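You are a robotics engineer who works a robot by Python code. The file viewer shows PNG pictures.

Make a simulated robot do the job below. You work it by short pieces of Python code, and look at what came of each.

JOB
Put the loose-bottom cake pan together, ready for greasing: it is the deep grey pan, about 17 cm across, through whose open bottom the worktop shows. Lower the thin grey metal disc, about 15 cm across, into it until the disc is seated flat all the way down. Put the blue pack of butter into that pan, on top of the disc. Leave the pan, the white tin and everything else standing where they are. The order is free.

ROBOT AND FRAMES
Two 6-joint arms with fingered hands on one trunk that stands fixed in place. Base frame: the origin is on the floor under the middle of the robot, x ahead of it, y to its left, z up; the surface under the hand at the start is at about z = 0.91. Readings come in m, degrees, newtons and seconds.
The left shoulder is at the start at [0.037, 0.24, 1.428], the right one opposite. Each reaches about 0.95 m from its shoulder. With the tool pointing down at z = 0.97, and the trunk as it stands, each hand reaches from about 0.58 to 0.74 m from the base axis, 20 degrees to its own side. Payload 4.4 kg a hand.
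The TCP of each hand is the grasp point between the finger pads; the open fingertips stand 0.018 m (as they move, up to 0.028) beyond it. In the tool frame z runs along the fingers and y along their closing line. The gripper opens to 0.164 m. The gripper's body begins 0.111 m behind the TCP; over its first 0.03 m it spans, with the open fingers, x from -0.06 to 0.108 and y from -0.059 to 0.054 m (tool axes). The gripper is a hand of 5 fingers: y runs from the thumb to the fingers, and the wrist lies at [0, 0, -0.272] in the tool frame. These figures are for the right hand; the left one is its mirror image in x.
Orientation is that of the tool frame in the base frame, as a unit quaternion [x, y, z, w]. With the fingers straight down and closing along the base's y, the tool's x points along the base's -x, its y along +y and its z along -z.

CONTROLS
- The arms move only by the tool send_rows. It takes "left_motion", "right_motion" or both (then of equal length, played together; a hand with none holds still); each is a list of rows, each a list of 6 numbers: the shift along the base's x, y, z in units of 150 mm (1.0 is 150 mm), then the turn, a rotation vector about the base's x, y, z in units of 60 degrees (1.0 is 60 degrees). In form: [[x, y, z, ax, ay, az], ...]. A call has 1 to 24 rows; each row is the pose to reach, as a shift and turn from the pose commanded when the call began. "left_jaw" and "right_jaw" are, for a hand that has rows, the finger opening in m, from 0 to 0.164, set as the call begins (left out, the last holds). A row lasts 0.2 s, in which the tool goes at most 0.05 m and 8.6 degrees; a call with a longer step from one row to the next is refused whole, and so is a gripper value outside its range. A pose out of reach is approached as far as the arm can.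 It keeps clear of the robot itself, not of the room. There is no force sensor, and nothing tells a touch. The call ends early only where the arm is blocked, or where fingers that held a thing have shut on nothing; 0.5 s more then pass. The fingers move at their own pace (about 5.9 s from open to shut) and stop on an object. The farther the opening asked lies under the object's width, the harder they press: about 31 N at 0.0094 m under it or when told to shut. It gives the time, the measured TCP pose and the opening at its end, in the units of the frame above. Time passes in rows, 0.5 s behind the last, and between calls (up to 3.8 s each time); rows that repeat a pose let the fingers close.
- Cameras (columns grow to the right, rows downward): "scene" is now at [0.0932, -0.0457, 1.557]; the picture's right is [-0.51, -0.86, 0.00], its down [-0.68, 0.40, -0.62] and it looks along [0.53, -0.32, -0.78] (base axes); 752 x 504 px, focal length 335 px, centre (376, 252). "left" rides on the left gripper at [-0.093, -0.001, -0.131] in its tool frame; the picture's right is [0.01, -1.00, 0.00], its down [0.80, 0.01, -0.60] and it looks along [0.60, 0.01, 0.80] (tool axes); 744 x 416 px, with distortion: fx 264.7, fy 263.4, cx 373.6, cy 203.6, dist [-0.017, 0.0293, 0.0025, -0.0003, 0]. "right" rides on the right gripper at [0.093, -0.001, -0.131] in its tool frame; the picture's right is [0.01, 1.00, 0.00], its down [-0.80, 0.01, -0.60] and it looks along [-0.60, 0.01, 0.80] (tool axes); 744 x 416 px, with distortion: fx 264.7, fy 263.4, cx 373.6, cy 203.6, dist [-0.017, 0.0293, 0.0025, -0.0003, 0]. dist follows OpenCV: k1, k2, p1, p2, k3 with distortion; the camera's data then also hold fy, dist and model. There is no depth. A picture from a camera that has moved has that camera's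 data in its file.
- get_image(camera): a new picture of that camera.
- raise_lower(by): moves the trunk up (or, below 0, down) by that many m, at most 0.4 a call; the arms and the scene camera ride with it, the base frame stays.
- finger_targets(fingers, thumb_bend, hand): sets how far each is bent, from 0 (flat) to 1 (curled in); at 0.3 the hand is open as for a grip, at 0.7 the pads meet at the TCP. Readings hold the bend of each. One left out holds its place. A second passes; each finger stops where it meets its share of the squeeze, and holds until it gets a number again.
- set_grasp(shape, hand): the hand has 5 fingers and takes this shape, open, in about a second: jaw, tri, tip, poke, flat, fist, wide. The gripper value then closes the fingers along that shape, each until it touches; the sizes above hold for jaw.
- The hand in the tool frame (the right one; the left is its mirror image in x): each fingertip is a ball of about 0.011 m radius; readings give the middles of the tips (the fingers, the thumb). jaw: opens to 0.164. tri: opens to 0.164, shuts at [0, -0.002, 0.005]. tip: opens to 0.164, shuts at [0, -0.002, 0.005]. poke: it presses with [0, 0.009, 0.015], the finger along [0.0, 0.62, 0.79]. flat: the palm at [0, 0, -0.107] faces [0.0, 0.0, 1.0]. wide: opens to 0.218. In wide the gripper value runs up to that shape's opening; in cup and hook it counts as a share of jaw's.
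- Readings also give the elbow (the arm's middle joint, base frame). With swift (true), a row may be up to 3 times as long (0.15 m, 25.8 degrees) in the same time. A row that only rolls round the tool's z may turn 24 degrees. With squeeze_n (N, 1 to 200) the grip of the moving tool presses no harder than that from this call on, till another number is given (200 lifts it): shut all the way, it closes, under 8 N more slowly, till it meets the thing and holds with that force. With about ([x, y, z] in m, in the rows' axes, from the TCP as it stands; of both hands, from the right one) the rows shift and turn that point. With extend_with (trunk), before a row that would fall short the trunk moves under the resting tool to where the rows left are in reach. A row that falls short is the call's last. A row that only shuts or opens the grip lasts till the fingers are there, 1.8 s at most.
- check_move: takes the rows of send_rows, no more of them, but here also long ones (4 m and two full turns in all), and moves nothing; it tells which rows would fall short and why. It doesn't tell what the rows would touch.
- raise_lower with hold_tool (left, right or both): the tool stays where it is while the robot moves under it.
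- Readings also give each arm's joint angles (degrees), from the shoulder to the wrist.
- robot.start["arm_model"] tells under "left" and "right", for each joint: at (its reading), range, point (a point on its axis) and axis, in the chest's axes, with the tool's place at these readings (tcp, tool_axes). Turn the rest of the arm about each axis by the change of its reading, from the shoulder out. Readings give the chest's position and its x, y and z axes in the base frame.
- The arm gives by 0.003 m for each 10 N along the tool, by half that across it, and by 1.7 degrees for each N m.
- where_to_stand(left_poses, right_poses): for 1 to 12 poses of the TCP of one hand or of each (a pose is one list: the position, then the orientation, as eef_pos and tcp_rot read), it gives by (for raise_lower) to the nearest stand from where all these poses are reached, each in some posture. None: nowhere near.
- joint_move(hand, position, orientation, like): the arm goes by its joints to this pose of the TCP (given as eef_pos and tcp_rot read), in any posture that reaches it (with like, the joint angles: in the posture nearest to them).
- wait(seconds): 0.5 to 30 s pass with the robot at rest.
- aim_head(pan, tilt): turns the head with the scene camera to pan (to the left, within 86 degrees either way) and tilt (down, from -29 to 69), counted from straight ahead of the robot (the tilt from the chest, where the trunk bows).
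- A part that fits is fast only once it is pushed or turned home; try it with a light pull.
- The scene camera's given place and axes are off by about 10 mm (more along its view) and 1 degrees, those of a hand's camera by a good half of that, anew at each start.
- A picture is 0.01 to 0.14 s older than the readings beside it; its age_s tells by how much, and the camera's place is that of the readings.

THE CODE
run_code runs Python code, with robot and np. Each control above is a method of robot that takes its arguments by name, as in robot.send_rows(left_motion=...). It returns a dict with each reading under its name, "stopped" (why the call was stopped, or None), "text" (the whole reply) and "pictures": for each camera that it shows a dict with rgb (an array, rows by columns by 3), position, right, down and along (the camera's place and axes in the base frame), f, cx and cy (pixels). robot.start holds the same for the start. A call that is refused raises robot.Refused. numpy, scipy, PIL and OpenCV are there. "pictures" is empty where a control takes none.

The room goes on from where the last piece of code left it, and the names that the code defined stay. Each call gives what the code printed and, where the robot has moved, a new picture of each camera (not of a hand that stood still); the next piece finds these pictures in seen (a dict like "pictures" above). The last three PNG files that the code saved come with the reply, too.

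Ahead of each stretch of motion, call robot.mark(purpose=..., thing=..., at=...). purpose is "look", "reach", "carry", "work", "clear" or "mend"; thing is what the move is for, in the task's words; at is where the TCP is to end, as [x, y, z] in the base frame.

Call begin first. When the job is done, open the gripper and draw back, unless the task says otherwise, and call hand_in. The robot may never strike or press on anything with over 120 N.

Request:
begin()

```text
The code runs in /workdir/runs/start0.
time: 0.0
left_eef_pos: [0.6531, 0.2414, 1.029]
left_tcp_rot: [0.0, 1.0, 0.0, -0.002]
left_gripper_width: 0.1638
left_shape: jaw
left_bend: [0.3, 0.3]
left_fingertips: [[-0.0433, 0.0927, 0.0058], [-0.014, 0.0931, 0.0059], [0.0144, 0.0919, 0.0063], [0.043, 0.093, 0.0061], [0.0003, -0.0968, 0.0033]]
left_joint angles: [50.6, 13.7, 0.0, 59.6, 15.8, -108.4, 98.0]
left_elbow: [0.3304, 0.2803, 1.2291]
right_eef_pos: [0.3731, -0.4196, 1.2613]
right_tcp_rot: [-0.001, 1.0, 0.0, 0.0]
right_gripper_width: 0.1638
right_shape: jaw
right_bend: [0.3, 0.3]
right_fingertips: [[0.0429, 0.0926, 0.0072], [0.0137, 0.0929, 0.0068], [-0.0141, 0.093, 0.0073], [-0.0432, 0.0932, 0.0075], [0.0001, -0.0966, 0.0034]]
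right_joint angles: [-7.9, 135.1, 0.0, 117.7, -51.4, 63.3, 109.1]
right_elbow: [0.0703, -0.4935, 1.665]
trunk travel left (down, up): [-0.672, 0.07]
chest position: [0.0076, -0.0025, 1.4182]
chest axes: [[1.0, 0.0, -0.0071], [0.0, 1.0, 0.0015], [0.0071, -0.0015, 1.0]]
head pan, tilt: [-30.5, 51.3]
at 0 s; pictures: scene, right, left
```

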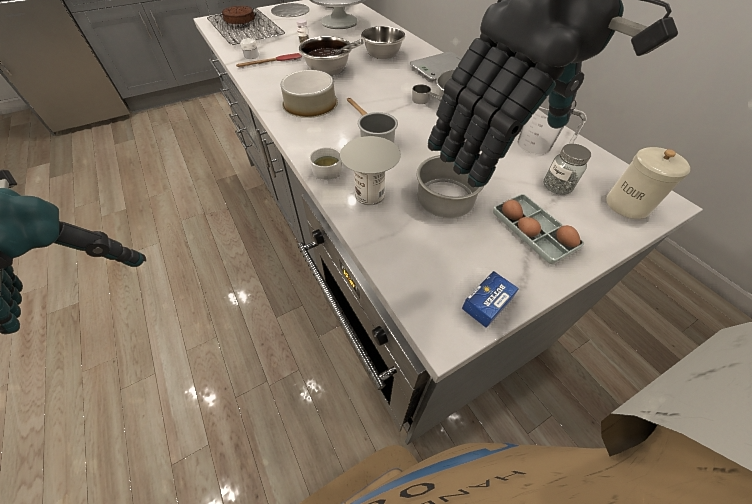

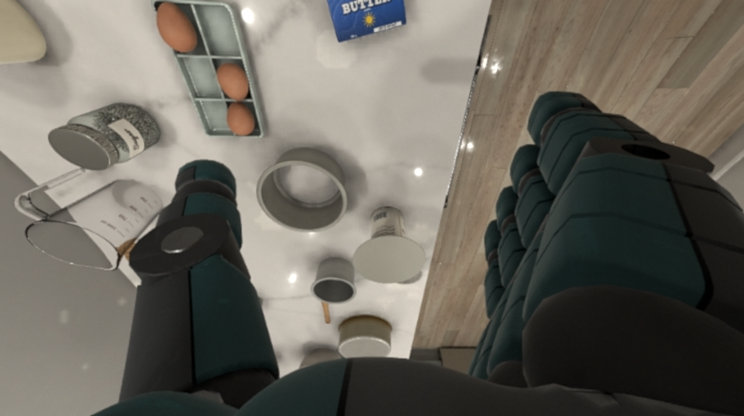

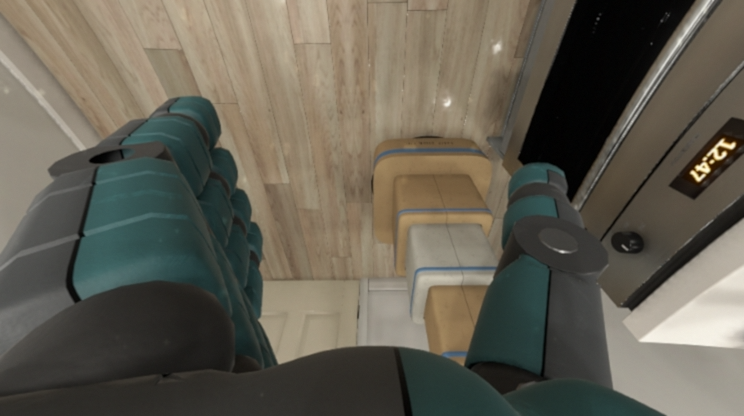

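```python
from PIL import Image
import cv2, json
S=robot.start
print(S.keys())
for k,p in S['pictures'].items():
    print(k,{a:(b if a!='rgb' else b.shape) for a,b in p.items()})
print(S['arm_model'])
def crop(p,box,name,sc=4):
    im=Image.fromarray(p['rgb'] if isinstance(p,dict) else p).crop(box)
    im=im.resize((im.width*sc,im.height*sc),Image.BICUBIC); im.save(name)
P0=S['pictures']
crop(P0['scene'],(300,100,540,240),'a.png',5)
crop(P0['right'],(230,130,450,320),'b.png',5)
crop(P0['scene'],(430,240,560,350),'c.png',7)
```

```text
dict_keys(['stopped', 'text', 'time', 'left_eef_pos', 'left_tcp_rot', 'left_gripper_width', 'left_shape', 'left_bend', 'left_fingertips', 'left_joint angles', 'left_elbow', 'right_eef_pos', 'right_tcp_rot', 'right_gripper_width', 'right_shape', 'right_bend', 'right_fingertips', 'right_joint angles', 'right_elbow', 'trunk travel left (down, up)', 'chest position', 'chest axes', 'head pan, tilt', 'pictures', 'arm_model'])
scene {'position': array([ 0.0932, -0.0457,  1.557 ]), 'right': array([-0.5081, -0.8613,  0.0018]), 'down': array([-0.6756,  0.3973, -0.621 ]), 'along': array([ 0.5342, -0.3167, -0.7838]), 'f': 335.3, 'cx': 376.0, 'cy': 252.0, 'age_s': 0.12, 'rgb': (504, 752, 3)}
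right {'position': array([ 0.2779, -0.422 ,  1.3918]), 'right': array([-1.270e-02,  9.999e-01,  2.000e-04]), 'down': array([0.8011, 0.0101, 0.5984]), 'along': array([ 0.5983,  0.0077, -0.8012]), 'f': 264.7, 'cx': 373.6, 'cy': 203.6, 'fy': 263.4, 'dist': array([-0.017 ,  0.0293,  0.0025, -0.0003,  0.    ]), 'model': 'radial', 'age_s': 0.13, 'rgb': (416, 744, 3)}
left {'position': array([0.7451, 0.2395, 1.161 ]), 'right': array([-1.070e-02, -9.999e-01, -5.000e-04]), 'down': array([-0.7988,  0.0082,  0.6016]), 'along': array([-0.6015,  0.0069, -0.7988]), 'f': 264.7, 'cx': 373.6, 'cy': 203.6, 'fy': 263.4, 'dist': array([-0.017 ,  0.0293,  0.0025, -0.0003,  0.    ]), 'model': 'radial', 'age_s': 0.124, 'rgb': (416, 744, 3)}
{'left': {'at': [50.56, 13.73, 0.0, 59.63, 15.83, -108.38, 98.01], 'range': [[-66.0, 170.0], [-23.0, 147.0], [0.0, 0.0], [2.0, 144.0], [-164.0, 164.0], [-115.0, 115.0], [-172.0, 172.0]], 'point': [[0.0114, 0.1726, 0.0009], [0.0278, 0.2422, 0.0083], [0.11, 0.2559, -0.0574], [0.3212, 0.2808, -0.1878], [0.4297, 0.2741, -0.1817], [0.6374, 0.2451, -0.1091], [0.6381, 0.245, -0.1641]], 'axis': [[0.0018, -0.9558, -0.2941], [0.6309, -0.2271, 0.7419], [0.0, 0.0, 0.0], [-0.045, -0.9653, -0.2572], [-0.9359, 0.1308, -0.3271], [-0.1386, -0.9904, 0.0006], [-0.0122, 0.0023, 0.9999]], 'slides': [False, False, False, False, False, False, False], 'tcp': [0.6407, 0.2445, -0.381], 'tool_axes': [[-0.9999, -0.0008, -0.0122], [-0.0008, 1.0, -0.0023], [0.0122, -0.0023, -0.9999]]}, 'right': {'at': [-7.87, 135.08, 0.0, 117.67, -51.41, 63.34, 109.11], 'range': [[-66.0, 170.0], [-23.0, 147.0], [0.0, 0.0], [2.0, 144.0], [-164.0, 164.0], [-115.0, 115.0], [-172.0, 172.0]], 'point': [[0.0114, -0.1683, 0.0014], [0.0085, -0.2402, 0.0017], [0.0149, -0.3151, 0.0765], [0.0603, -0.4912, 0.2472],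 [0.1649, -0.4806, 0.2189], [0.3536, -0.4158, 0.1217], [0.3543, -0.416, 0.0667]], 'axis': [[-0.0018, -0.9549, 0.297], [-0.9913, 0.0407, 0.1249], [0.0, 0.0, 0.0], [0.1169, 0.7067, 0.6978], [0.8502, 0.292, -0.4381], [-0.3284, 0.9445, -0.0077], [0.0138, -0.0034, -0.9999]], 'slides': [False, False, False, False, False, False, False], 'tcp': [0.3573, -0.4167, -0.1503], 'tool_axes': [[-0.9999, -0.0012, -0.0138], [-0.0011, 1.0, -0.0034], [0.0138, -0.0034, -0.9999]]}}
at 0 s; pictures: a.png, b.png, c.png
```

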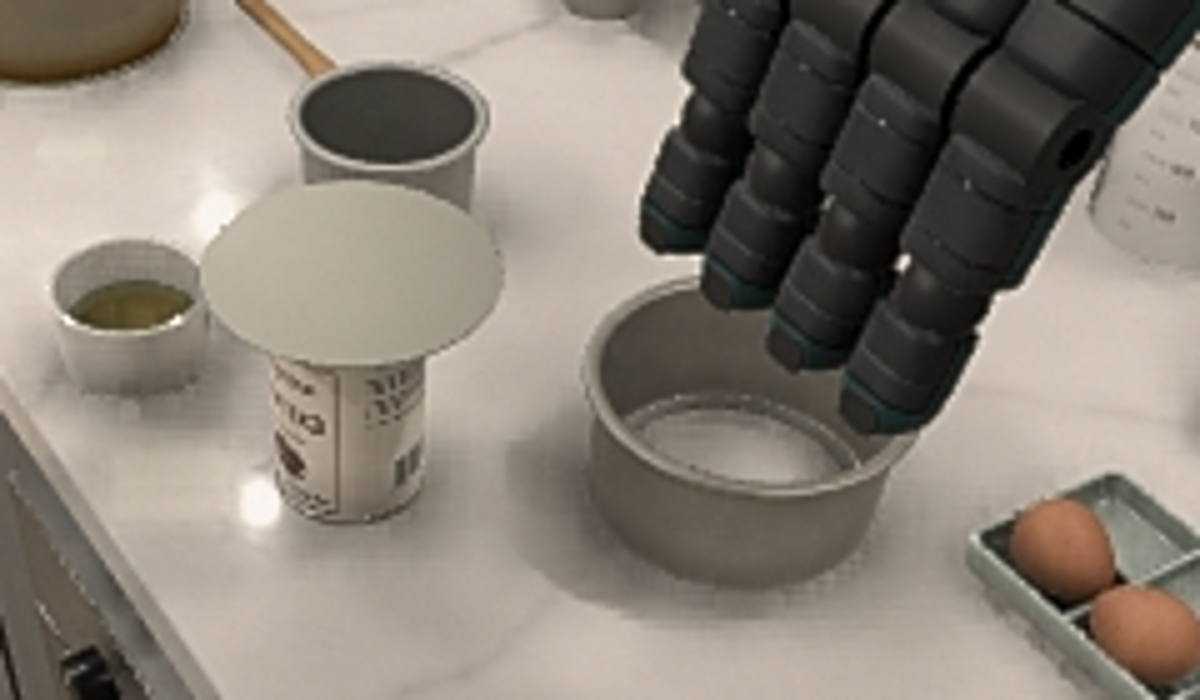

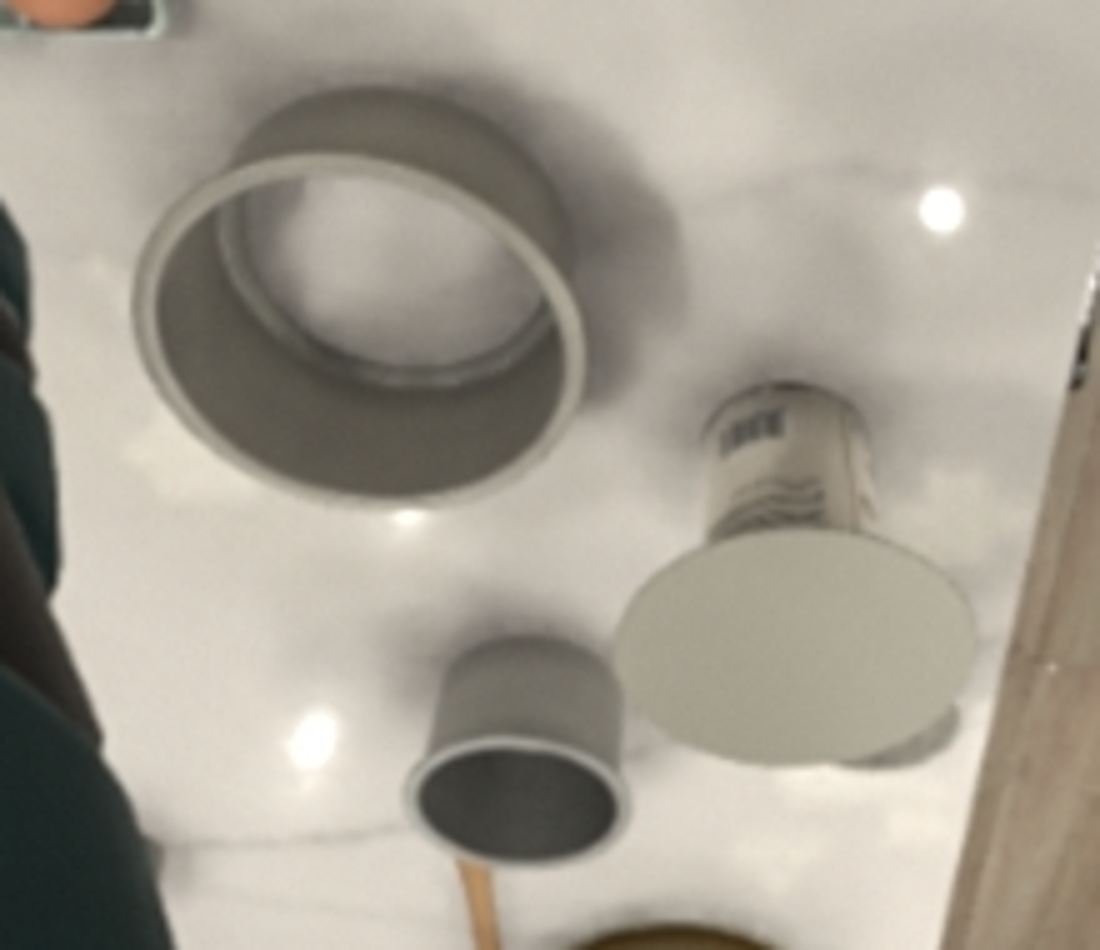

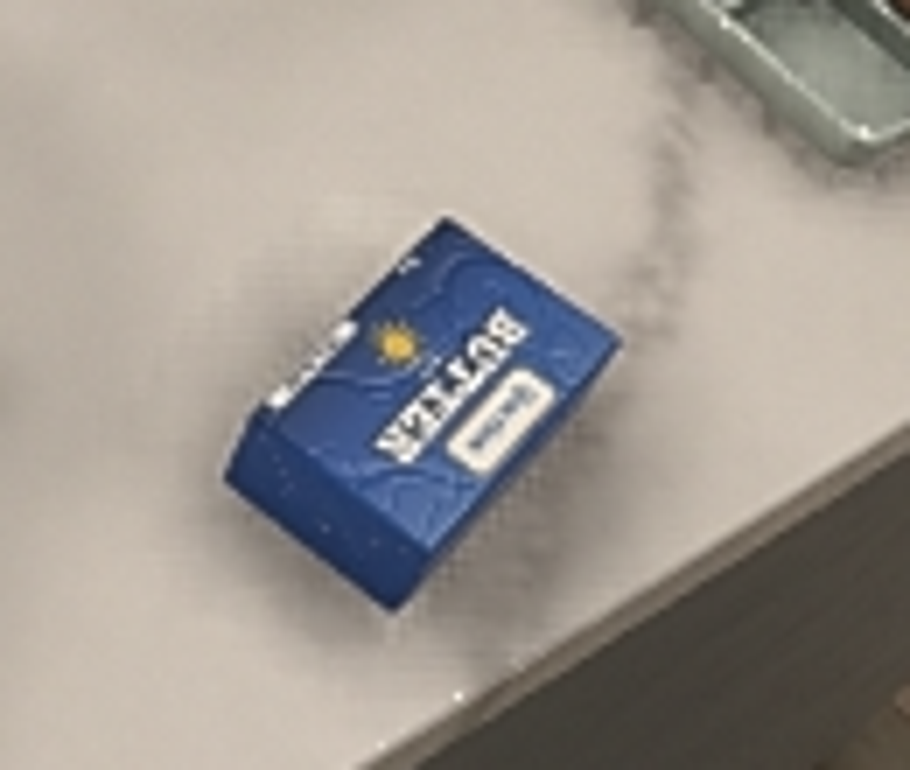

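```python
from scipy.spatial.transform import Rotation as Rot, Slerp
from scipy.optimize import least_squares
from scipy.ndimage import map_coordinates, gaussian_filter
np.set_printoptions(precision=4,suppress=True,linewidth=160)
def camR(p):
    M=np.array([p['right'],p['down'],p['along']]).T
    u,s,vt=np.linalg.svd(M); return u@vt
def Kd(p):
    return np.array([[p['f'],0,p['cx']],[0,p.get('fy',p['f']),p['cy']],[0,0,1.]]), np.array(p.get('dist',np.zeros(5)),float)
def proj(p,X):
    X=np.atleast_2d(X).astype(float); c=(X-p['position'])@camR(p)
    K,d=Kd(p); x=c[:,0]/c[:,2]; y=c[:,1]/c[:,2]; r2=x*x+y*y
    k=1+d[0]*r2+d[1]*r2*r2
    xd=x*k+2*d[2]*x*y+d[3]*(r2+2*x*x); yd=y*k+d[2]*(r2+2*y*y)+2*d[3]*x*y
    return np.c_[K[0,0]*xd+K[0,2],K[1,1]*yd+K[1,2]]
def ray(p,uv):
    uv=np.atleast_2d(uv).astype(float); K,d=Kd(p)
    n=cv2.undistortPoints(uv.reshape(-1,1,2),K,d).reshape(-1,2)
    v=np.c_[n,np.ones(len(n))]@camR(p).T
    return v/np.linalg.norm(v,axis=1)[:,None]
def onz(p,uv,z):
    v=ray(p,uv); return p['position']+v*((z-p['position'][2])/v[:,2])[:,None]
def tri(obs):
    A=np.zeros((3,3));b=np.zeros(3)
    for p,uv in obs:
        v=ray(p,uv)[0]; M=np.eye(3)-np.outer(v,v); A+=M; b+=M@p['position']
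    X=np.linalg.solve(A,b); return X,[proj(p,X)[0]-uv for p,uv in obs]
def fitc(X):
    A=np.c_[2*X[:,:2],np.ones(len(X))]; s=np.linalg.lstsq(A,(X[:,:2]**2).sum(1),rcond=None)[0]
    r=np.sqrt(s[2]+s[0]**2+s[1]**2); return s[:2],round(r,4),round(np.std(np.linalg.norm(X[:,:2]-s[:2],axis=1)),4)
def un(pts,o,sc): return np.array(pts,float)/sc+np.array(o)-0.5
sc_,rc_=P0['scene'],P0['right']
d_s=un([(200,272),(240,213),(300,186),(370,181),(440,198),(490,235),(503,270),(480,318),(420,355),(350,365),(280,355),(225,320)],(300,100),5)
d_r=un([(614,650),(650,580),(720,538),(800,527),(880,542),(950,590),(975,650),(950,710),(880,752),(790,767),(700,748),(640,705)],(230,130),5)
p_s=un([(582,365),(600,320),(650,285),(600,425),(660,472),(730,494),(800,496),(870,476),(915,440)],(300,100),5)
p_r=un([(133,310),(160,230),(230,172),(330,152),(440,178),(530,245),(586,350),(560,435),(490,490),(400,508),(290,487),(180,410)],(230,130),5)
for z in [0.98,0.99,1.0,1.01,1.02,1.03,1.04]:
    print(z,'disc',fitc(onz(sc_,d_s,z)),fitc(onz(rc_,d_r,z)))
for z in [0.96,0.97,0.98,0.99,1.0]:
    print(z,'pan',fitc(onz(sc_,p_s,z)),fitc(onz(rc_,p_r,z)))
print(tri([(sc_,un([(395,346)],(430,240),7)[0]),(rc_,np.array([369.5,19.5]))]))
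bt=un([(447,217),(622,343),(428,553),(255,410)],(430,240),7)
for z in [0.94,0.95]: 
    X=onz(sc_,bt,z); print(X,np.linalg.norm(X-np.roll(X,1,0),axis=1))
print(onz(sc_,un([(224,478),(393,612)],(430,240),7),0.91))
print('corners',onz(sc_,[(436,379),(702,208),(194,19)],0.91))
crop(P0['right'],(300,0,440,70),'c.png',7)
crop(P0['scene'],(400,0,700,200),'a.png',4)
```

```text
0.98 disc (array([ 0.8071, -0.4476]), np.float64(0.0869), np.float64(0.001)) (array([ 0.7513, -0.3811]), np.float64(0.0826), np.float64(0.0013))
0.99 disc (array([ 0.7947, -0.4407]), np.float64(0.0854), np.float64(0.0009)) (array([ 0.7399, -0.3821]), np.float64(0.0806), np.float64(0.0013))
1.0 disc (array([ 0.7824, -0.4337]), np.float64(0.0839), np.float64(0.0009)) (array([ 0.7284, -0.3831]), np.float64(0.0786), np.float64(0.0013))
1.01 disc (array([ 0.77  , -0.4268]), np.float64(0.0824), np.float64(0.0009)) (array([ 0.7169, -0.3841]), np.float64(0.0766), np.float64(0.0012))
1.02 disc (array([ 0.7576, -0.4198]), np.float64(0.0809), np.float64(0.0009)) (array([ 0.7054, -0.3851]), np.float64(0.0746), np.float64(0.0012))
1.03 disc (array([ 0.7452, -0.4128]), np.float64(0.0794), np.float64(0.0009)) (array([ 0.6939, -0.3861]), np.float64(0.0725), np.float64(0.0012))
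1.04 disc (array([ 0.7329, -0.4059]), np.float64(0.0779), np.float64(0.0009)) (array([ 0.6824, -0.3871]), np.float64(0.0705), np.float64(0.0011))
0.96 pan (array([ 0.6307, -0.6021]), np.float64(0.096), np.float64(0.0011)) (array([ 0.5907, -0.5618]), np.float64(0.088), np.float64(0.001))
0.97 pan (array([ 0.6217, -0.5927]), np.float64(0.0944), np.float64(0.0011)) (array([ 0.5835, -0.5585]), np.float64(0.086), np.float64(0.001))
0.98 pan (array([ 0.6127, -0.5834]), np.float64(0.0928), np.float64(0.001)) (array([ 0.5763, -0.5553]), np.float64(0.0839), np.float64(0.0009))
0.99 pan (array([ 0.6037, -0.5741]), np.float64(0.0912), np.float64(0.001)) (array([ 0.569 , -0.5521]), np.float64(0.0819), np.float64(0.0009))
1.0 pan (array([ 0.5947, -0.5648]), np.float64(0.0896), np.float64(0.001)) (array([ 0.5618, -0.5488]), np.float64(0.0798), np.float64(0.0009))
(array([ 0.2917, -0.4261,  0.975 ]), [array([0.9651, 0.4898]), array([0.7057, 1.7711])])
[[ 0.334  -0.4958  0.94  ]
 [ 0.2708 -0.5093  0.94  ]
 [ 0.2474 -0.4081  0.94  ]
 [ 0.3099 -0.396   0.94  ]] [0.1027 0.0646 0.1038 0.0637]
[[ 0.3301 -0.4885  0.95  ]
 [ 0.268  -0.5018  0.95  ]
 [ 0.2449 -0.4023  0.95  ]
 [ 0.3064 -0.3903  0.95  ]] [0.101  0.0636 0.1022 0.0627]
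[[ 0.3064 -0.3888  0.91  ]
 [ 0.2455 -0.4033  0.91  ]]
corners [[ 0.2122 -0.2492  0.91  ]
 [ 0.2122 -1.1597  0.91  ]
 [ 2.437  -0.2752  0.91  ]]
at 0 s; pictures: c.png, a.png
```

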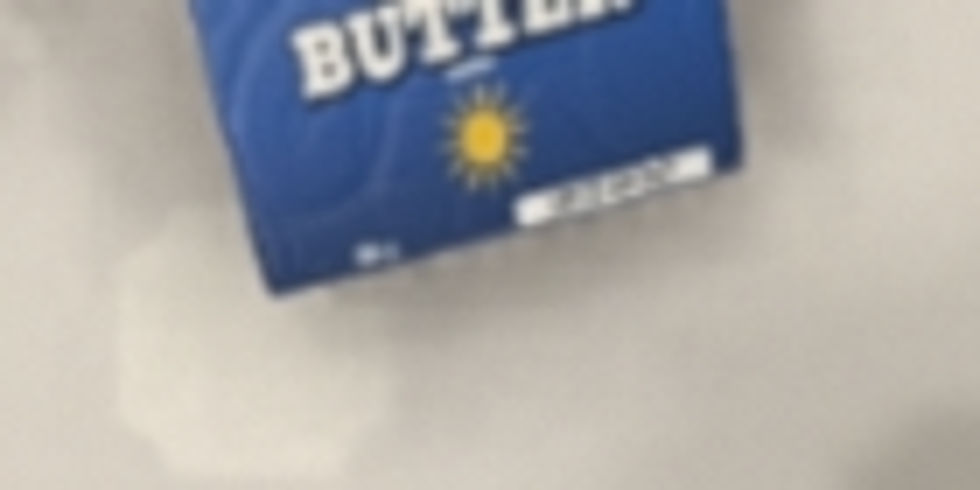

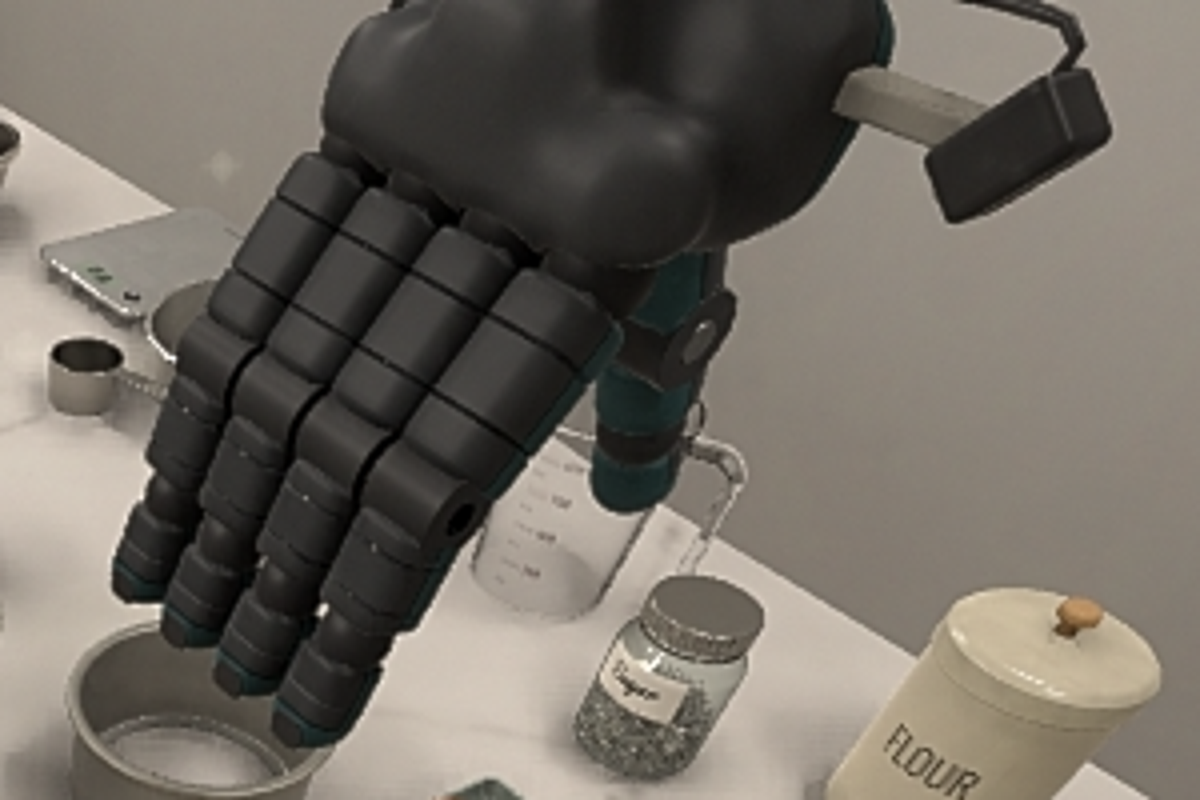

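```python
def avg(cam,n=6):
    ps=[robot.get_image(camera=cam) for i in range(n)]
    ps=[(q['pictures'][cam] if 'pictures' in q else q) for q in ps]
    p=dict(ps[-1]); p['rgb']=np.clip(np.mean([q['rgb'].astype(float) for q in ps],0)+.5,0,255).astype(np.uint8); return p
s0=avg('scene'); r0=avg('right'); l0=avg('left',2)
print(s0['position'],r0['position'])
crop(s0,(450,130,630,280),'a.png',6)
crop(r0,(30,0,290,180),'b.png',5)
crop(s0,(0,160,180,350),'c.png',5)
```

```text
[ 0.0932 -0.0457  1.557 ] [ 0.2779 -0.422   1.3918]
at 0 s; pictures: a.png, b.png, c.png
```

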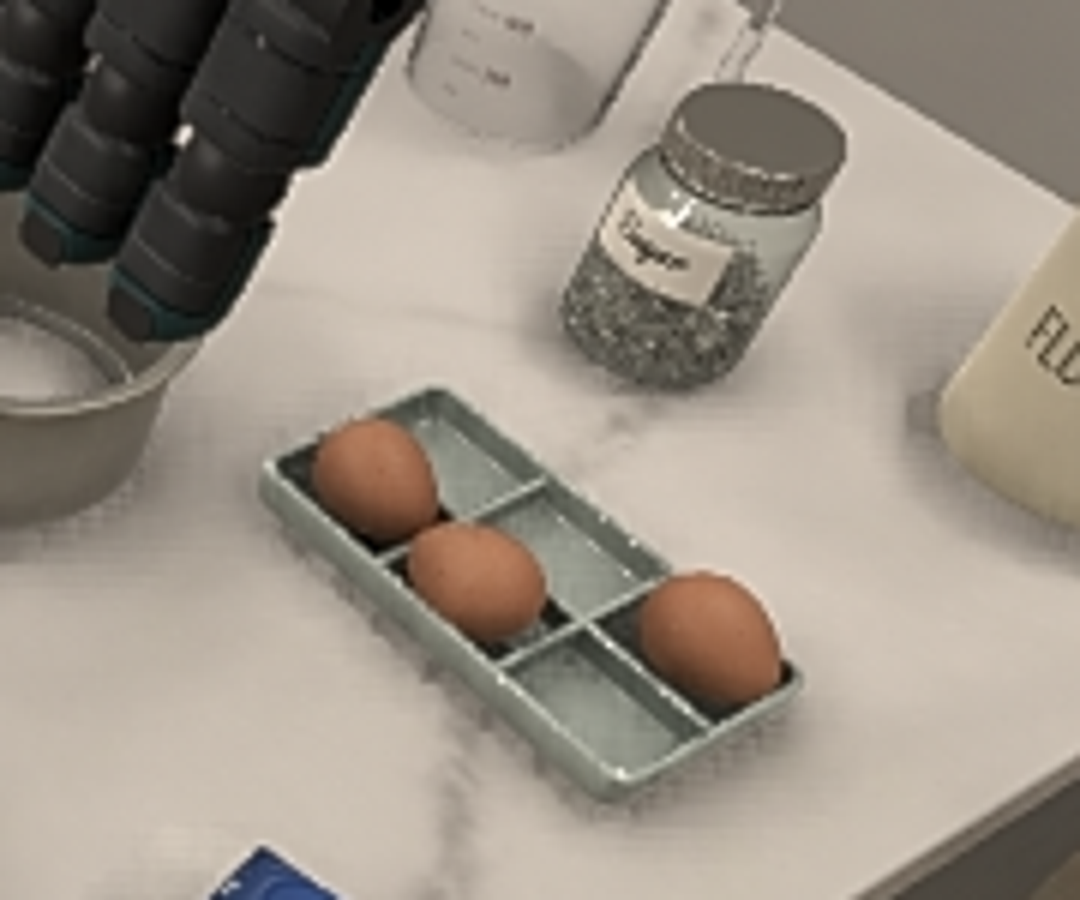

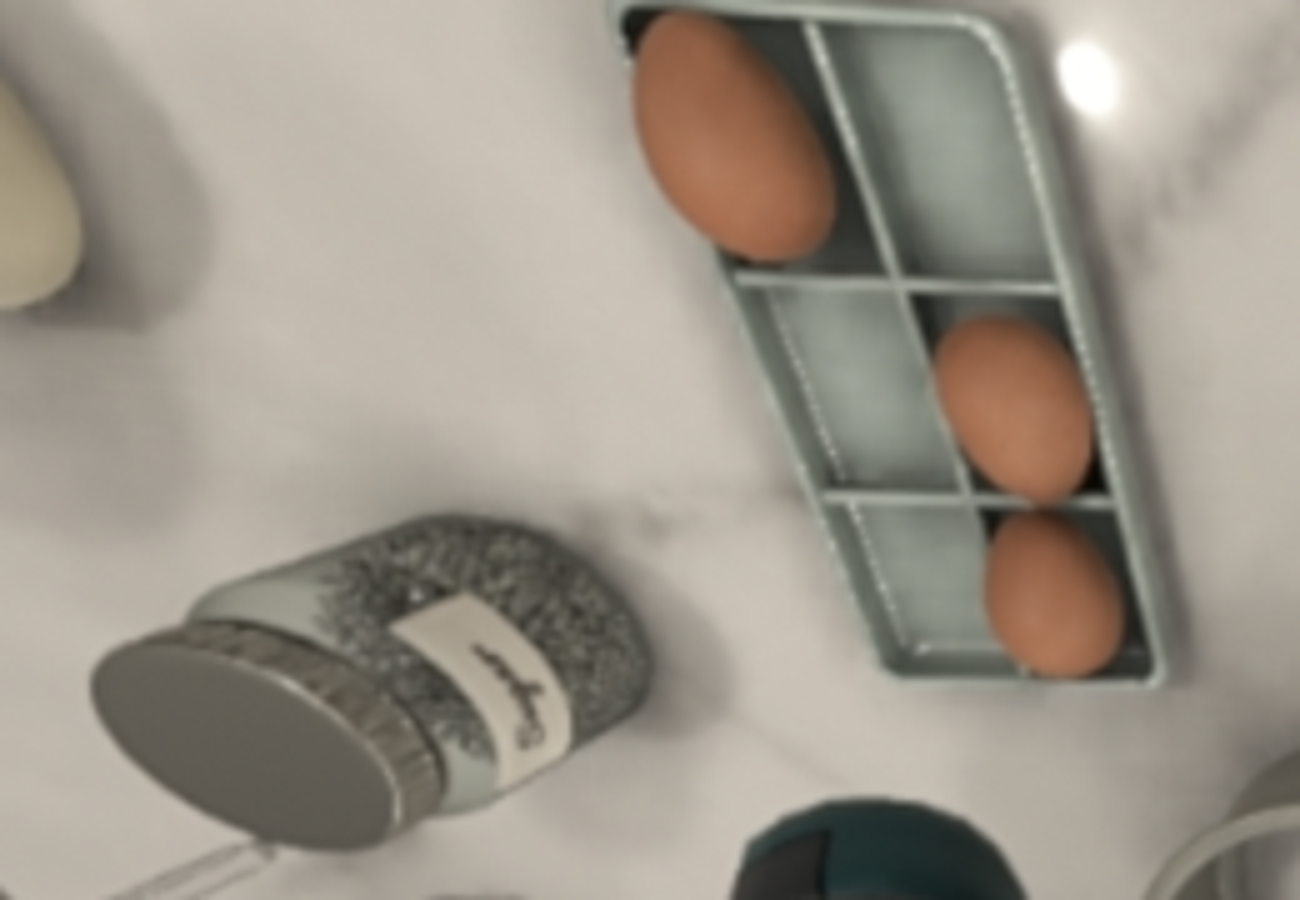

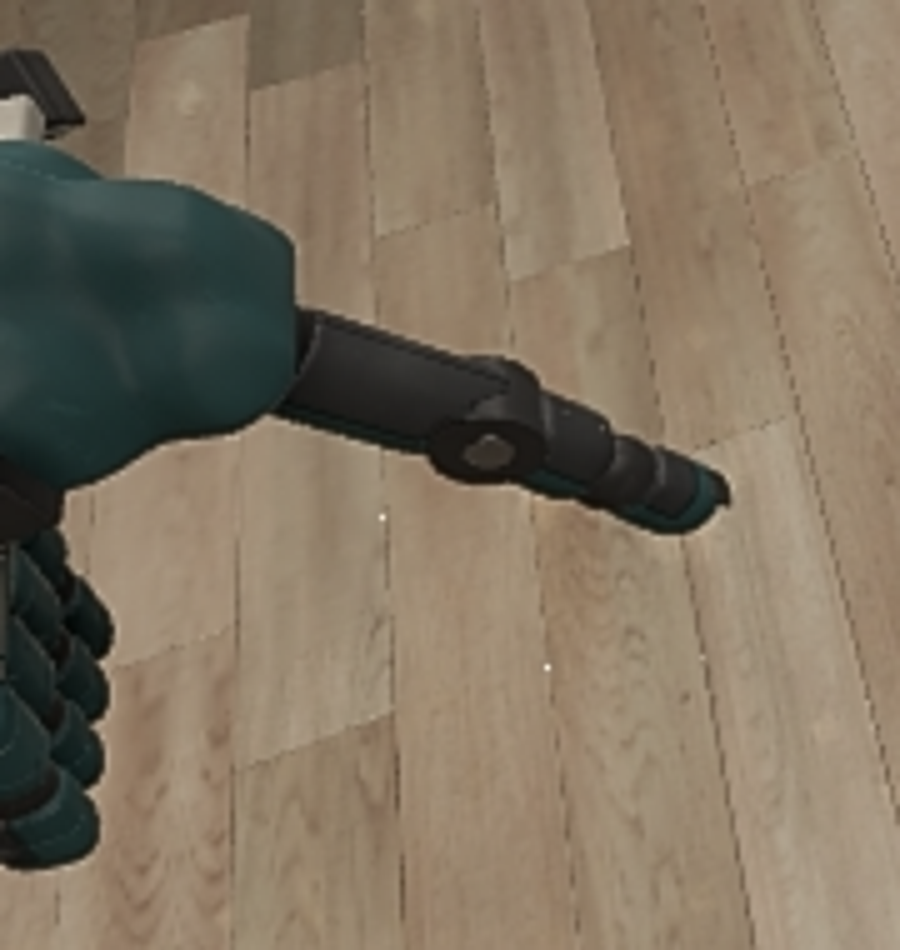

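```python
from PIL import ImageDraw
def pose(S,h='right'): return np.array(S[h+'_eef_pos']),Rot.from_quat(S[h+'_tcp_rot'])
def tipsW(S,h='right'):
    t,R=pose(S,h); return t+R.apply(np.array(S[h+'_fingertips']))
def ball(p,c,r):
    v=c-p['position']; v/=np.linalg.norm(v); a=np.cross(v,[0.3,0.2,1]); a/=np.linalg.norm(a); b=np.cross(v,a)
    t=np.linspace(0,2*np.pi,40); return c+r*(np.outer(np.cos(t),a)+np.outer(np.sin(t),b))
def circ(c,r,n=90,R=None):
    t=np.linspace(0,2*np.pi,n); X=np.c_[r*np.cos(t),r*np.sin(t),0*t]
    return np.array(c)+(X if R is None else R.apply(X))
def over(p,box,name,sc,curves,col='red'):
    im=Image.fromarray(p['rgb']).crop(box); im=im.resize((im.width*sc,im.height*sc),Image.BICUBIC); d=ImageDraw.Draw(im)
    for X in curves:
        uv=(proj(p,X)+0.5-np.array(box[:2]))*sc
        for u in uv: d.ellipse([u[0]-1,u[1]-1,u[0]+1,u[1]+1],fill=col)
    im.save(name)
over(s0,(410,80,600,200),'a.png',6,[ball(s0,c,.011) for c in tipsW(S)])
over(s0,(0,220,180,350),'b.png',5,[ball(s0,c,.011) for c in tipsW(S,'left')])
over(r0,(150,70,640,300),'c.png',3,[ball(r0,c,.011) for c in tipsW(S)])
```

```text
at 0 s; pictures: a.png, b.png, c.png
```

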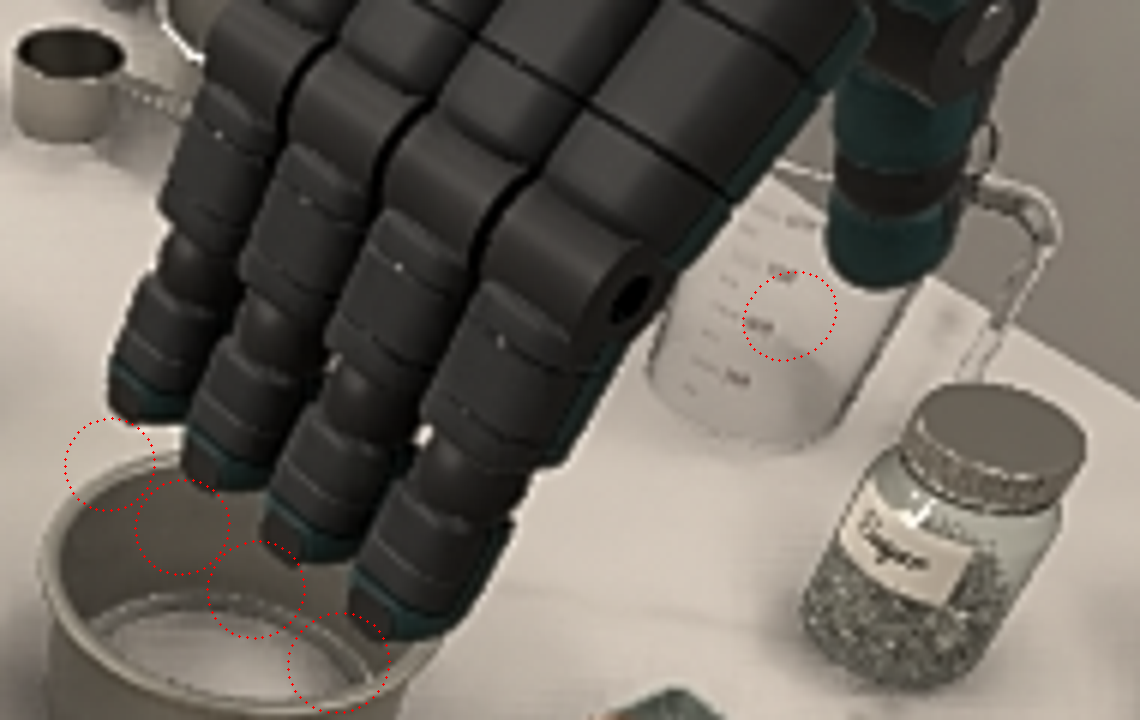

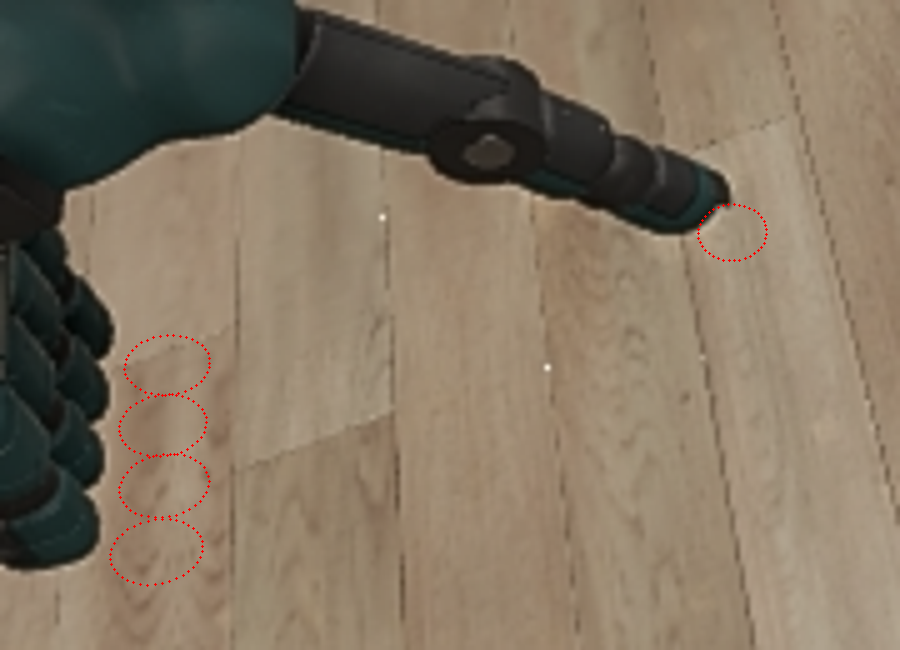

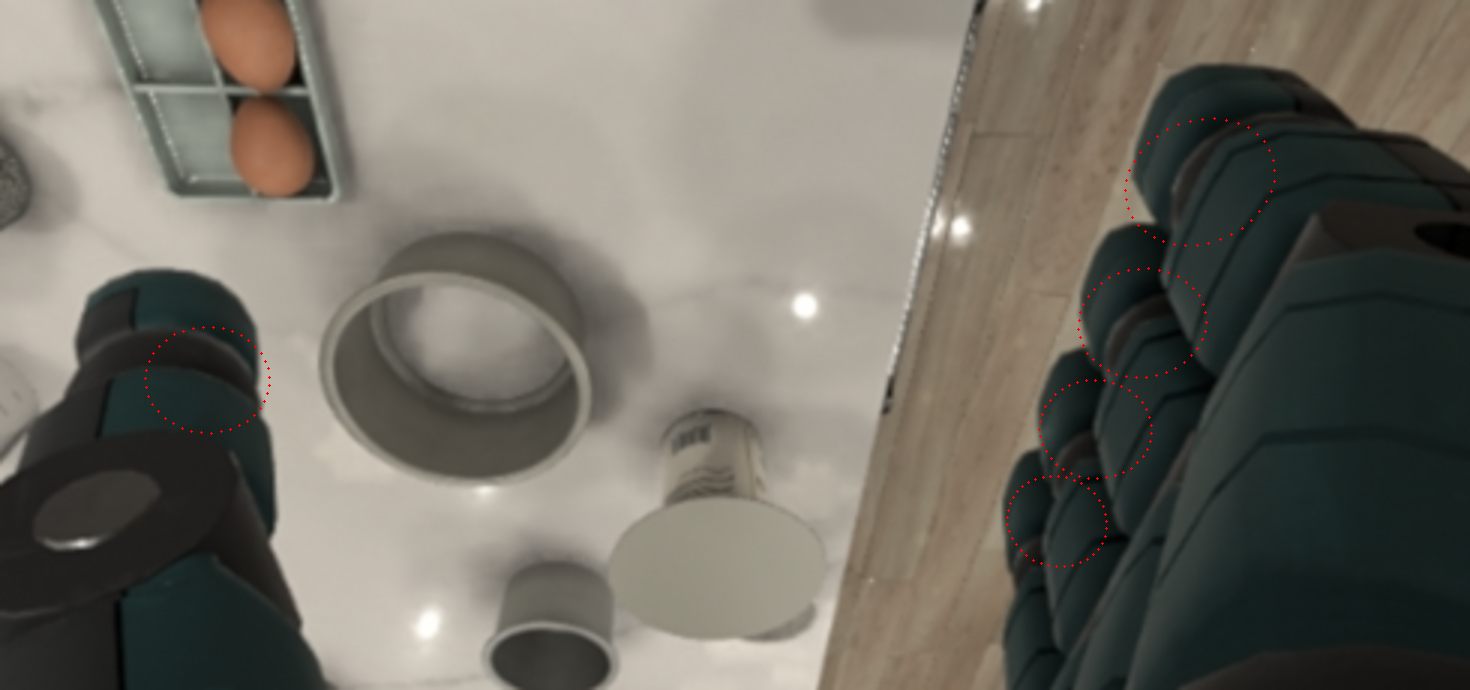

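```python
def adj(p,x):
    R=camR(p); R2=R@Rot.from_rotvec(x[3:6]).as_matrix()
    q=dict(p); q['position']=p['position']+R@x[:3]; q['right'],q['down'],q['along']=R2.T; return q
A=lambda pts:un(pts,(450,130),6); B=lambda pts:un(pts,(30,0),5)
ms=np.r_[A([(586,622),(500,666),(546,481),(378,562),(712,732),(375,478),(477,581),(711,640),(728,262),(703,305),(636,178),(762,130)]),un([(395,346),(447,217),(255,410)],(430,240),7)]
mr=np.r_[B([(897,284),(1062,291),(820,497),(1115,502),(808,20),(1053,594),(1013,408),(733,137),(391,630),(466,594),(500,790),(245,745)]),un([(484,137),(274,297),(745,168)],(300,0),7)]
ms=np.delete(ms,10,0); mr=np.delete(mr,10,0)
tip_s=un([(410,580),(317,508),(236,440),(160,373),(885,235)],(410,80),6)
tipl_s=un([(70,325),(65,388),(58,452),(48,525),(685,198)],(0,220),5)
tip_r=un([(1220,135),(1150,283),(1098,400),(1057,497),(175,335)],(150,70),3)
def cres(p,uv,c):
    X=onz(p,uv,c[2]); d=X[:,:2]-c[:2]; n=np.linalg.norm(d,axis=1)
    Y=np.c_[c[:2]+d/n[:,None]*c[3],X[:,2]]; T=np.c_[-d[:,1],d[:,0],0*n]/n[:,None]
    a=proj(p,Y); t=proj(p,Y+T*1e-4)-a; t/=np.linalg.norm(t,axis=1)[:,None]
    e=uv-a; return e[:,0]*t[:,1]-e[:,1]*t[:,0]
pb_s=un([(590,485),(620,540),(680,574),(750,586),(820,572),(865,535)],(300,100),5)
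pb_r=un([(240,148),(290,105),(370,86),(460,110),(530,165),(570,240)],(230,130),5)
tb_s=un([(282,495),(310,517),(350,523),(395,513),(422,487)],(300,100),5)
tb_r=un([(702,435),(730,398),(785,382),(840,397),(868,432)],(230,130),5)
X0=np.array([tri([(s0,a),(r0,b)])[0] for a,b in zip(ms,mr)])
def f(x,v=False):
    s=adj(s0,x[:6]); r=adj(r0,x[6:12]); D=x[12:16]; Pn=x[16:20]; zt,rb=x[20:22]; T=x[22:25]; X=x[25:].reshape(-1,3)
    o=[x[:3]/[.01,.01,.025],x[3:6]/.017,x[6:9]/[.006,.006,.012],x[9:12]/.01,
       (proj(s,X)-ms).ravel()/.6,(proj(r,X)-mr).ravel()/.6,
       (proj(s,tipsW(S))-tip_s).ravel()/3,(proj(s,tipsW(S,'left'))-tipl_s).ravel()/3,(proj(r,tipsW(S))-tip_r).ravel()/5,
       cres(s,d_s,D)/.5,cres(r,d_r,D)/.5,cres(s,p_s,Pn)/.5,cres(r,p_r,Pn)/.5,
       cres(s,pb_s,np.r_[Pn[:2],zt,rb])/.7,cres(r,pb_r,np.r_[Pn[:2],zt,rb])/.7,
       cres(s,tb_s,np.r_[T[:2],zt,T[2]])/.7,cres(r,tb_r,np.r_[T[:2],zt,T[2]])/.7,[(zt-.91)/.006]]
    if v:
        for k in o: print(np.round(k,1))
    return np.concatenate(o)
x0=np.r_[np.zeros(12),.72,-.39,1.02,.075,.58,-.55,.985,.085,.91,.08,.72,-.39,.037,X0.ravel()]
sol=least_squares(f,x0,x_scale=.01); x=sol.x; f(x,True)
sd=np.sqrt(np.diag(np.linalg.inv(sol.jac.T@sol.jac)))
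print('scene',x[:3],np.degrees(x[3:6]),'right',x[6:9],np.degrees(x[9:12]))
print('disc',x[12:16],sd[12:16]);print('pan',x[16:20],sd[16:20]);print(x[20:25]);print(x[25:].reshape(-1,3))
xs,xr=x[:6].copy(),x[6:12].copy(); xBA0=x.copy()
```

```text
[-0.5  0.5  1.4]
[-0.7  0.2 -0.5]
[0.4 0.9 0.6]
[-1.2  0.1 -1.1]
[-0.3 -0.1 -0.9 -0.4 -0.2 -0.1 -0.2 -0.1  0.2  0.1  0.6  0.4  0.2  0.1  1.1  0.3 -0.3 -0.1 -0.2 -0.1  1.1  0.5  0.5  0.3 -0.5 -0.3 -0.3 -0.2]
[-0.1 -0.1 -0.3 -0.5 -0.1 -0.1 -0.1 -0.1  0.1  0.1  0.2  0.4  0.1  0.1  0.3  0.4 -0.1 -0.2 -0.1 -0.1  0.3  0.5  0.2  0.3 -0.2 -0.3 -0.1 -0.2]
[-0.1  0.5  0.   0.1  0.   0.2 -0.1  0.2  0.  -0.3]
[-0.   0.2 -0.1  0.2  0.3  0.2  0.2  0.1 -0.7 -0.3]
[-0.4  0.1 -0.   0.3  0.1  0.   0.   0.   0.2  0.2]
[-0.5  0.7 -0.1 -0.1 -0.  -0.2 -0.1  1.   0.1 -0.  -0.5  0.7]
[-0.7 -0.1 -1.2 -0.7  0.3  1.5 -0.1 -1.3 -0.5 -0.3  0.7  1.3]
[ 0.4 -0.3 -1.2 -0.7 -0.8 -0.5 -0.   0.3 -0.8]
[-0.9  1.4  0.7 -0.2  0.2  1.5 -1.4 -0.2  0.   0.2  0.6  0.7]
[ 1.2  0.1 -0.  -0.3 -0.5 -0.9]
[-0.  -0.7 -1.2  0.1  1.3  0.9]
[ 0.1 -0.1  0.3  0.2  0. ]
[ 0.1 -0.2 -0.2 -0.  -0.1]
[-0.7]
scene [-0.0054  0.0054  0.0352] [-0.6422  0.1784 -0.5029] right [0.0023 0.0053 0.0068] [-0.7016  0.0596 -0.6153]
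disc [ 0.7008 -0.3826  1.0375  0.0719] [0.0034 0.0022 0.003  0.0006]
pan [ 0.596  -0.555   0.9754  0.086 ] [0.0029 0.0031 0.0032 0.0007]
[ 0.9056  0.0766  0.704  -0.3822  0.0408]
[[ 0.3598 -0.6805  0.917 ]
 [ 0.3589 -0.6268  0.923 ]
 [ 0.4281 -0.7353  0.9101]
 [ 0.4242 -0.6281  0.9201]
 [ 0.2954 -0.6806  0.9161]
 [ 0.4552 -0.6551  0.9271]
 [ 0.3939 -0.6519  0.9241]
 [ 0.3232 -0.7077  0.9263]
 [ 0.4668 -0.8705  0.9475]
 [ 0.4553 -0.8446  0.9419]
 [ 0.4857 -0.8817  1.0002]
 [ 0.3042 -0.4284  0.9435]
 [ 0.3319 -0.4717  0.9444]
 [ 0.3076 -0.3769  0.9472]]
at 0 s; pictures: none, as the robot has not moved
```

```python
AM=S['arm_model']['right']; q0=np.array(AM['at']); PT=np.array(AM['point']); AX=np.array(AM['axis']); RG=np.array(AM['range'])
cp=np.array(S['chest position']); cA=np.array(S['chest axes']).T
def fk(q):
    R=np.eye(3); t=np.zeros(3); pts=[]
    for i in range(7):
        pts.append(R@PT[i]+t)
        if i==2: continue
        Ri=Rot.from_rotvec(AX[i]/np.linalg.norm(AX[i])*np.radians(q[i]-q0[i])).as_matrix()
        t=t+R@(PT[i]-Ri@PT[i]); R=R@Ri
    return cp+cA@(R@np.array(AM['tcp'])+t),Rot.from_matrix(cA@R@np.array(AM['tool_axes']).T),cp+np.array(pts)@cA.T
idx=[0,1,3,4,5,6]
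def ik(p,R,qs):
    def g(z):
        q=np.zeros(7); q[idx]=z; a,b,_=fk(q); return np.r_[a-p,0.3*(b*R.inv()).as_rotvec()]
    s=least_squares(g,np.clip(np.array(qs)[idx],RG[idx,0]+.01,RG[idx,1]-.01),bounds=(RG[idx,0],RG[idx,1]),x_scale=50)
    q=np.zeros(7); q[idx]=s.x; return q,np.linalg.norm(s.fun)
print(fk(q0)[0],fk(q0)[1].as_quat())
def ori(az,pitch,roll=0):
    # roll 0: fingers above, thumb below
    B=Rot.from_matrix(np.array([[0,1,0],[0,0,1],[1,0,0]]).T)
    return Rot.from_euler('z',az,degrees=True)*Rot.from_euler('y',pitch,degrees=True)*B*Rot.from_euler('z',roll,degrees=True)
def trace(keys,q,n=6,pr=True):
    for (a,Ra),(b,Rb) in zip(keys[:-1],keys[1:]):
        sl=Slerp([0,1],Rot.concatenate([Ra,Rb]))
        for u in np.linspace(0,1,n+1)[1:]:
            q,e=ik(a+(b-a)*u,sl(u),q); P=fk(q)[2]
            if pr: print(np.round(q),round(e,4),'elbow',P[3].round(2),'wrist',P[5].round(3))
        if pr: print('-')
    return q
Dc=np.array([.701,-.383,1.037]); Pc=np.array([.596,-.555,.978])
for roll,pg,pi in [(0,0,32),(180,8,48)]:
  for az in [-15]:
    u=np.array([np.cos(np.radians(az)),np.sin(np.radians(az)),0]); az2=-25; u2=np.array([np.cos(np.radians(az2)),np.sin(np.radians(az2)),0])
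    print('roll',roll,az)
    trace([pose(S),(Dc-u*.13,ori(az,pg,roll)),(Dc-u*.065,ori(az,pg,roll)),(Pc-u2*.03+[0,0,.03],ori(az2,pi,roll)),(np.array([.29,-.43,.95]),ori(14,90,roll)),(Pc+[0,0,-.04],ori(-20,90,roll))],q0,4)
print(onz(adj(s0,xs),[(326,172),(378,138),(308,105)],.908))
```

```text
[ 0.3638 -0.419   1.2647] [-0.0006  1.     -0.0009  0.0034]
roll 0 -15
[ -7. 110.   0. 122. -77.  50. 140.] 0.0151 elbow [ 0.05 -0.58  1.54] wrist [ 0.339 -0.448  1.451]
[ -16.   84.    0.  126. -120.   35.  172.] 0.0205 elbow [ 0.   -0.59  1.38] wrist [ 0.294 -0.452  1.321]
[ -16.   31.    0.  120. -160.   28.  172.] 0.0299 elbow [-0.05 -0.42  1.12] wrist [ 0.272 -0.379  1.155]
[-10.   3.   0. 100. -85. -13.  89.] 0.0 elbow [-0.01 -0.26  1.07] wrist [ 0.313 -0.279  1.037]
-
[ -7.   5.   0.  97. -84. -13.  89.] 0.0 elbow [ 0.   -0.27  1.07] wrist [ 0.328 -0.283  1.037]
[ -5.   6.   0.  95. -83. -14.  89.] 0.0 elbow [ 0.02 -0.28  1.07] wrist [ 0.344 -0.287  1.037]
[ -2.   7.   0.  93. -83. -15.  90.] 0.0 elbow [ 0.03 -0.29  1.07] wrist [ 0.36  -0.292  1.037]
[ -0.   8.   0.  90. -83. -15.  91.] 0.0 elbow [ 0.05 -0.29  1.07] wrist [ 0.375 -0.296  1.037]
-
[ -2.  14.   0.  96. -43. -22.  58.] 0.0 elbow [ 0.04 -0.33  1.08] wrist [ 0.364 -0.33   1.067]
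[ -3.  21.   0. 100. -23. -32.  47.] 0.0 elbow [ 0.03 -0.37  1.09] wrist [ 0.357 -0.366  1.097]
[ -3.  30.   0. 102. -10. -41.  44.] 0.0 elbow [ 0.03 -0.42  1.11] wrist [ 0.356 -0.404  1.126]
[ -3.  38.   0. 101.   2. -49.  44.] 0.0 elbow [ 0.03 -0.46  1.14] wrist [ 0.36  -0.445  1.152]
-
[ -9.  47.   0. 111.  21. -59.  33.] 0.0 elbow [-0.   -0.5   1.18] wrist [ 0.321 -0.451  1.19 ]
[-13.  54.   0. 117.  37. -69.  25.] 0.0 elbow [-0.02 -0.53  1.21] wrist [ 0.3   -0.453  1.216]
[-14.  57.   0. 120.  47. -81.  16.] 0.0 elbow [-0.02 -0.54  1.23] wrist [ 0.291 -0.446  1.228]
[-14.  52.   0. 121.  51. -97.   6.] 0.0 elbow [-0.02 -0.52  1.2 ] wrist [ 0.29  -0.43   1.222]
-
[  -1.   48.    0.  106.   49. -100.    7.] 0.0 elbow [ 0.04 -0.51  1.18] wrist [ 0.366 -0.461  1.219]
[  12.   44.    0.   89.   45. -100.    6.] 0.0 elbow [ 0.12 -0.49  1.18] wrist [ 0.443 -0.492  1.216]
[ 26.  41.   0.  66.  38. -97.   4.] 0.0 elbow [ 0.2  -0.46  1.2 ] wrist [ 0.519 -0.524  1.213]
[ 50.  38.   0.  24.  30. -82.  -3.] 0.0 elbow [ 0.31 -0.42  1.28] wrist [ 0.596 -0.555  1.21 ]
-
roll 180 -15
[-18. 147.   0. 131. -85.  35. 128.] 0.0285 elbow [ 0.11 -0.44  1.7 ] wrist [ 0.327 -0.36   1.464]
[ -32.  147.    0.  139. -154.   40.  170.] 0.0763 elbow [ 0.16 -0.45  1.67] wrist [ 0.277 -0.357  1.38 ]
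[ -34.  147.    0.  138. -164.   43.  160.] 0.1567 elbow [ 0.16 -0.45  1.67] wrist [ 0.282 -0.364  1.374]
[ -12.   14.    0.  100. -164.    2.   -1.] 0.0782 elbow [-0.03 -0.33  1.08] wrist [ 0.298 -0.34   1.037]
-
[  -9.   16.    0.   97. -164.    4.    2.] 0.0791 elbow [-0.01 -0.34  1.08] wrist [ 0.318 -0.352  1.042]
[  -6.   18.    0.   95. -164.    5.    3.] 0.0791 elbow [ 0.01 -0.35  1.08] wrist [ 0.336 -0.361  1.047]
[  -3.   19.    0.   93. -164.    6.    5.] 0.0785 elbow [ 0.03 -0.36  1.08] wrist [ 0.354 -0.369  1.051]
[  -1.   20.    0.   90. -164.    6.    6.] 0.0775 elbow [ 0.05 -0.36  1.09] wrist [ 0.371 -0.374  1.055]
-
[  -0.   31.    0.   99. -164.   30.   21.] 0.073 elbow [ 0.05 -0.42  1.12] wrist [ 0.374 -0.415  1.129]
[   1.   37.    0.  103. -164.   46.   31.] 0.0496 elbow [ 0.05 -0.45  1.14] wrist [ 0.379 -0.429  1.173]
[   2.   40.    0.  103. -164.   57.   35.] 0.0185 elbow [ 0.06 -0.47  1.15] wrist [ 0.388 -0.438  1.193]
[   5.   44.    0.   99. -158.   66.   36.] 0.0 elbow [ 0.08 -0.49  1.17] wrist [ 0.404 -0.465  1.21 ]
-
[  -1.   50.    0.  107. -146.   73.   28.] 0.0 elbow [ 0.04 -0.51  1.19] wrist [ 0.364 -0.466  1.225]
[  -7.   54.    0.  113. -137.   79.   22.] 0.0 elbow [ 0.01 -0.53  1.21] wrist [ 0.334 -0.461  1.232]
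[ -11.   55.    0.  117. -131.   86.   15.] 0.0 elbow [-0.01 -0.53  1.22] wrist [ 0.31  -0.449  1.232]
[ -14.   52.    0.  121. -129.   97.    6.] 0.0 elbow [-0.02 -0.52  1.2 ] wrist [ 0.29  -0.43   1.222]
-
[  -1.   48.    0.  106. -131.  100.    7.] 0.0 elbow [ 0.04 -0.51  1.18] wrist [ 0.367 -0.461  1.219]
[  12.   44.    0.   89. -135.  100.    6.] 0.0 elbow [ 0.12 -0.49  1.18] wrist [ 0.443 -0.493  1.216]
[  26.   41.    0.   66. -142.   97.    4.] 0.0 elbow [ 0.2  -0.46  1.2 ] wrist [ 0.52  -0.524  1.213]
[  50.   38.    0.   23. -150.   82.   -3.] 0.0 elbow [ 0.31 -0.42  1.28] wrist [ 0.596 -0.555  1.21 ]
-
[[ 0.8418 -0.3179  0.908 ]
 [ 0.9124 -0.5316  0.908 ]
 [ 1.205  -0.4181  0.908 ]]
at 0 s; pictures: none, as the robot has not moved
```

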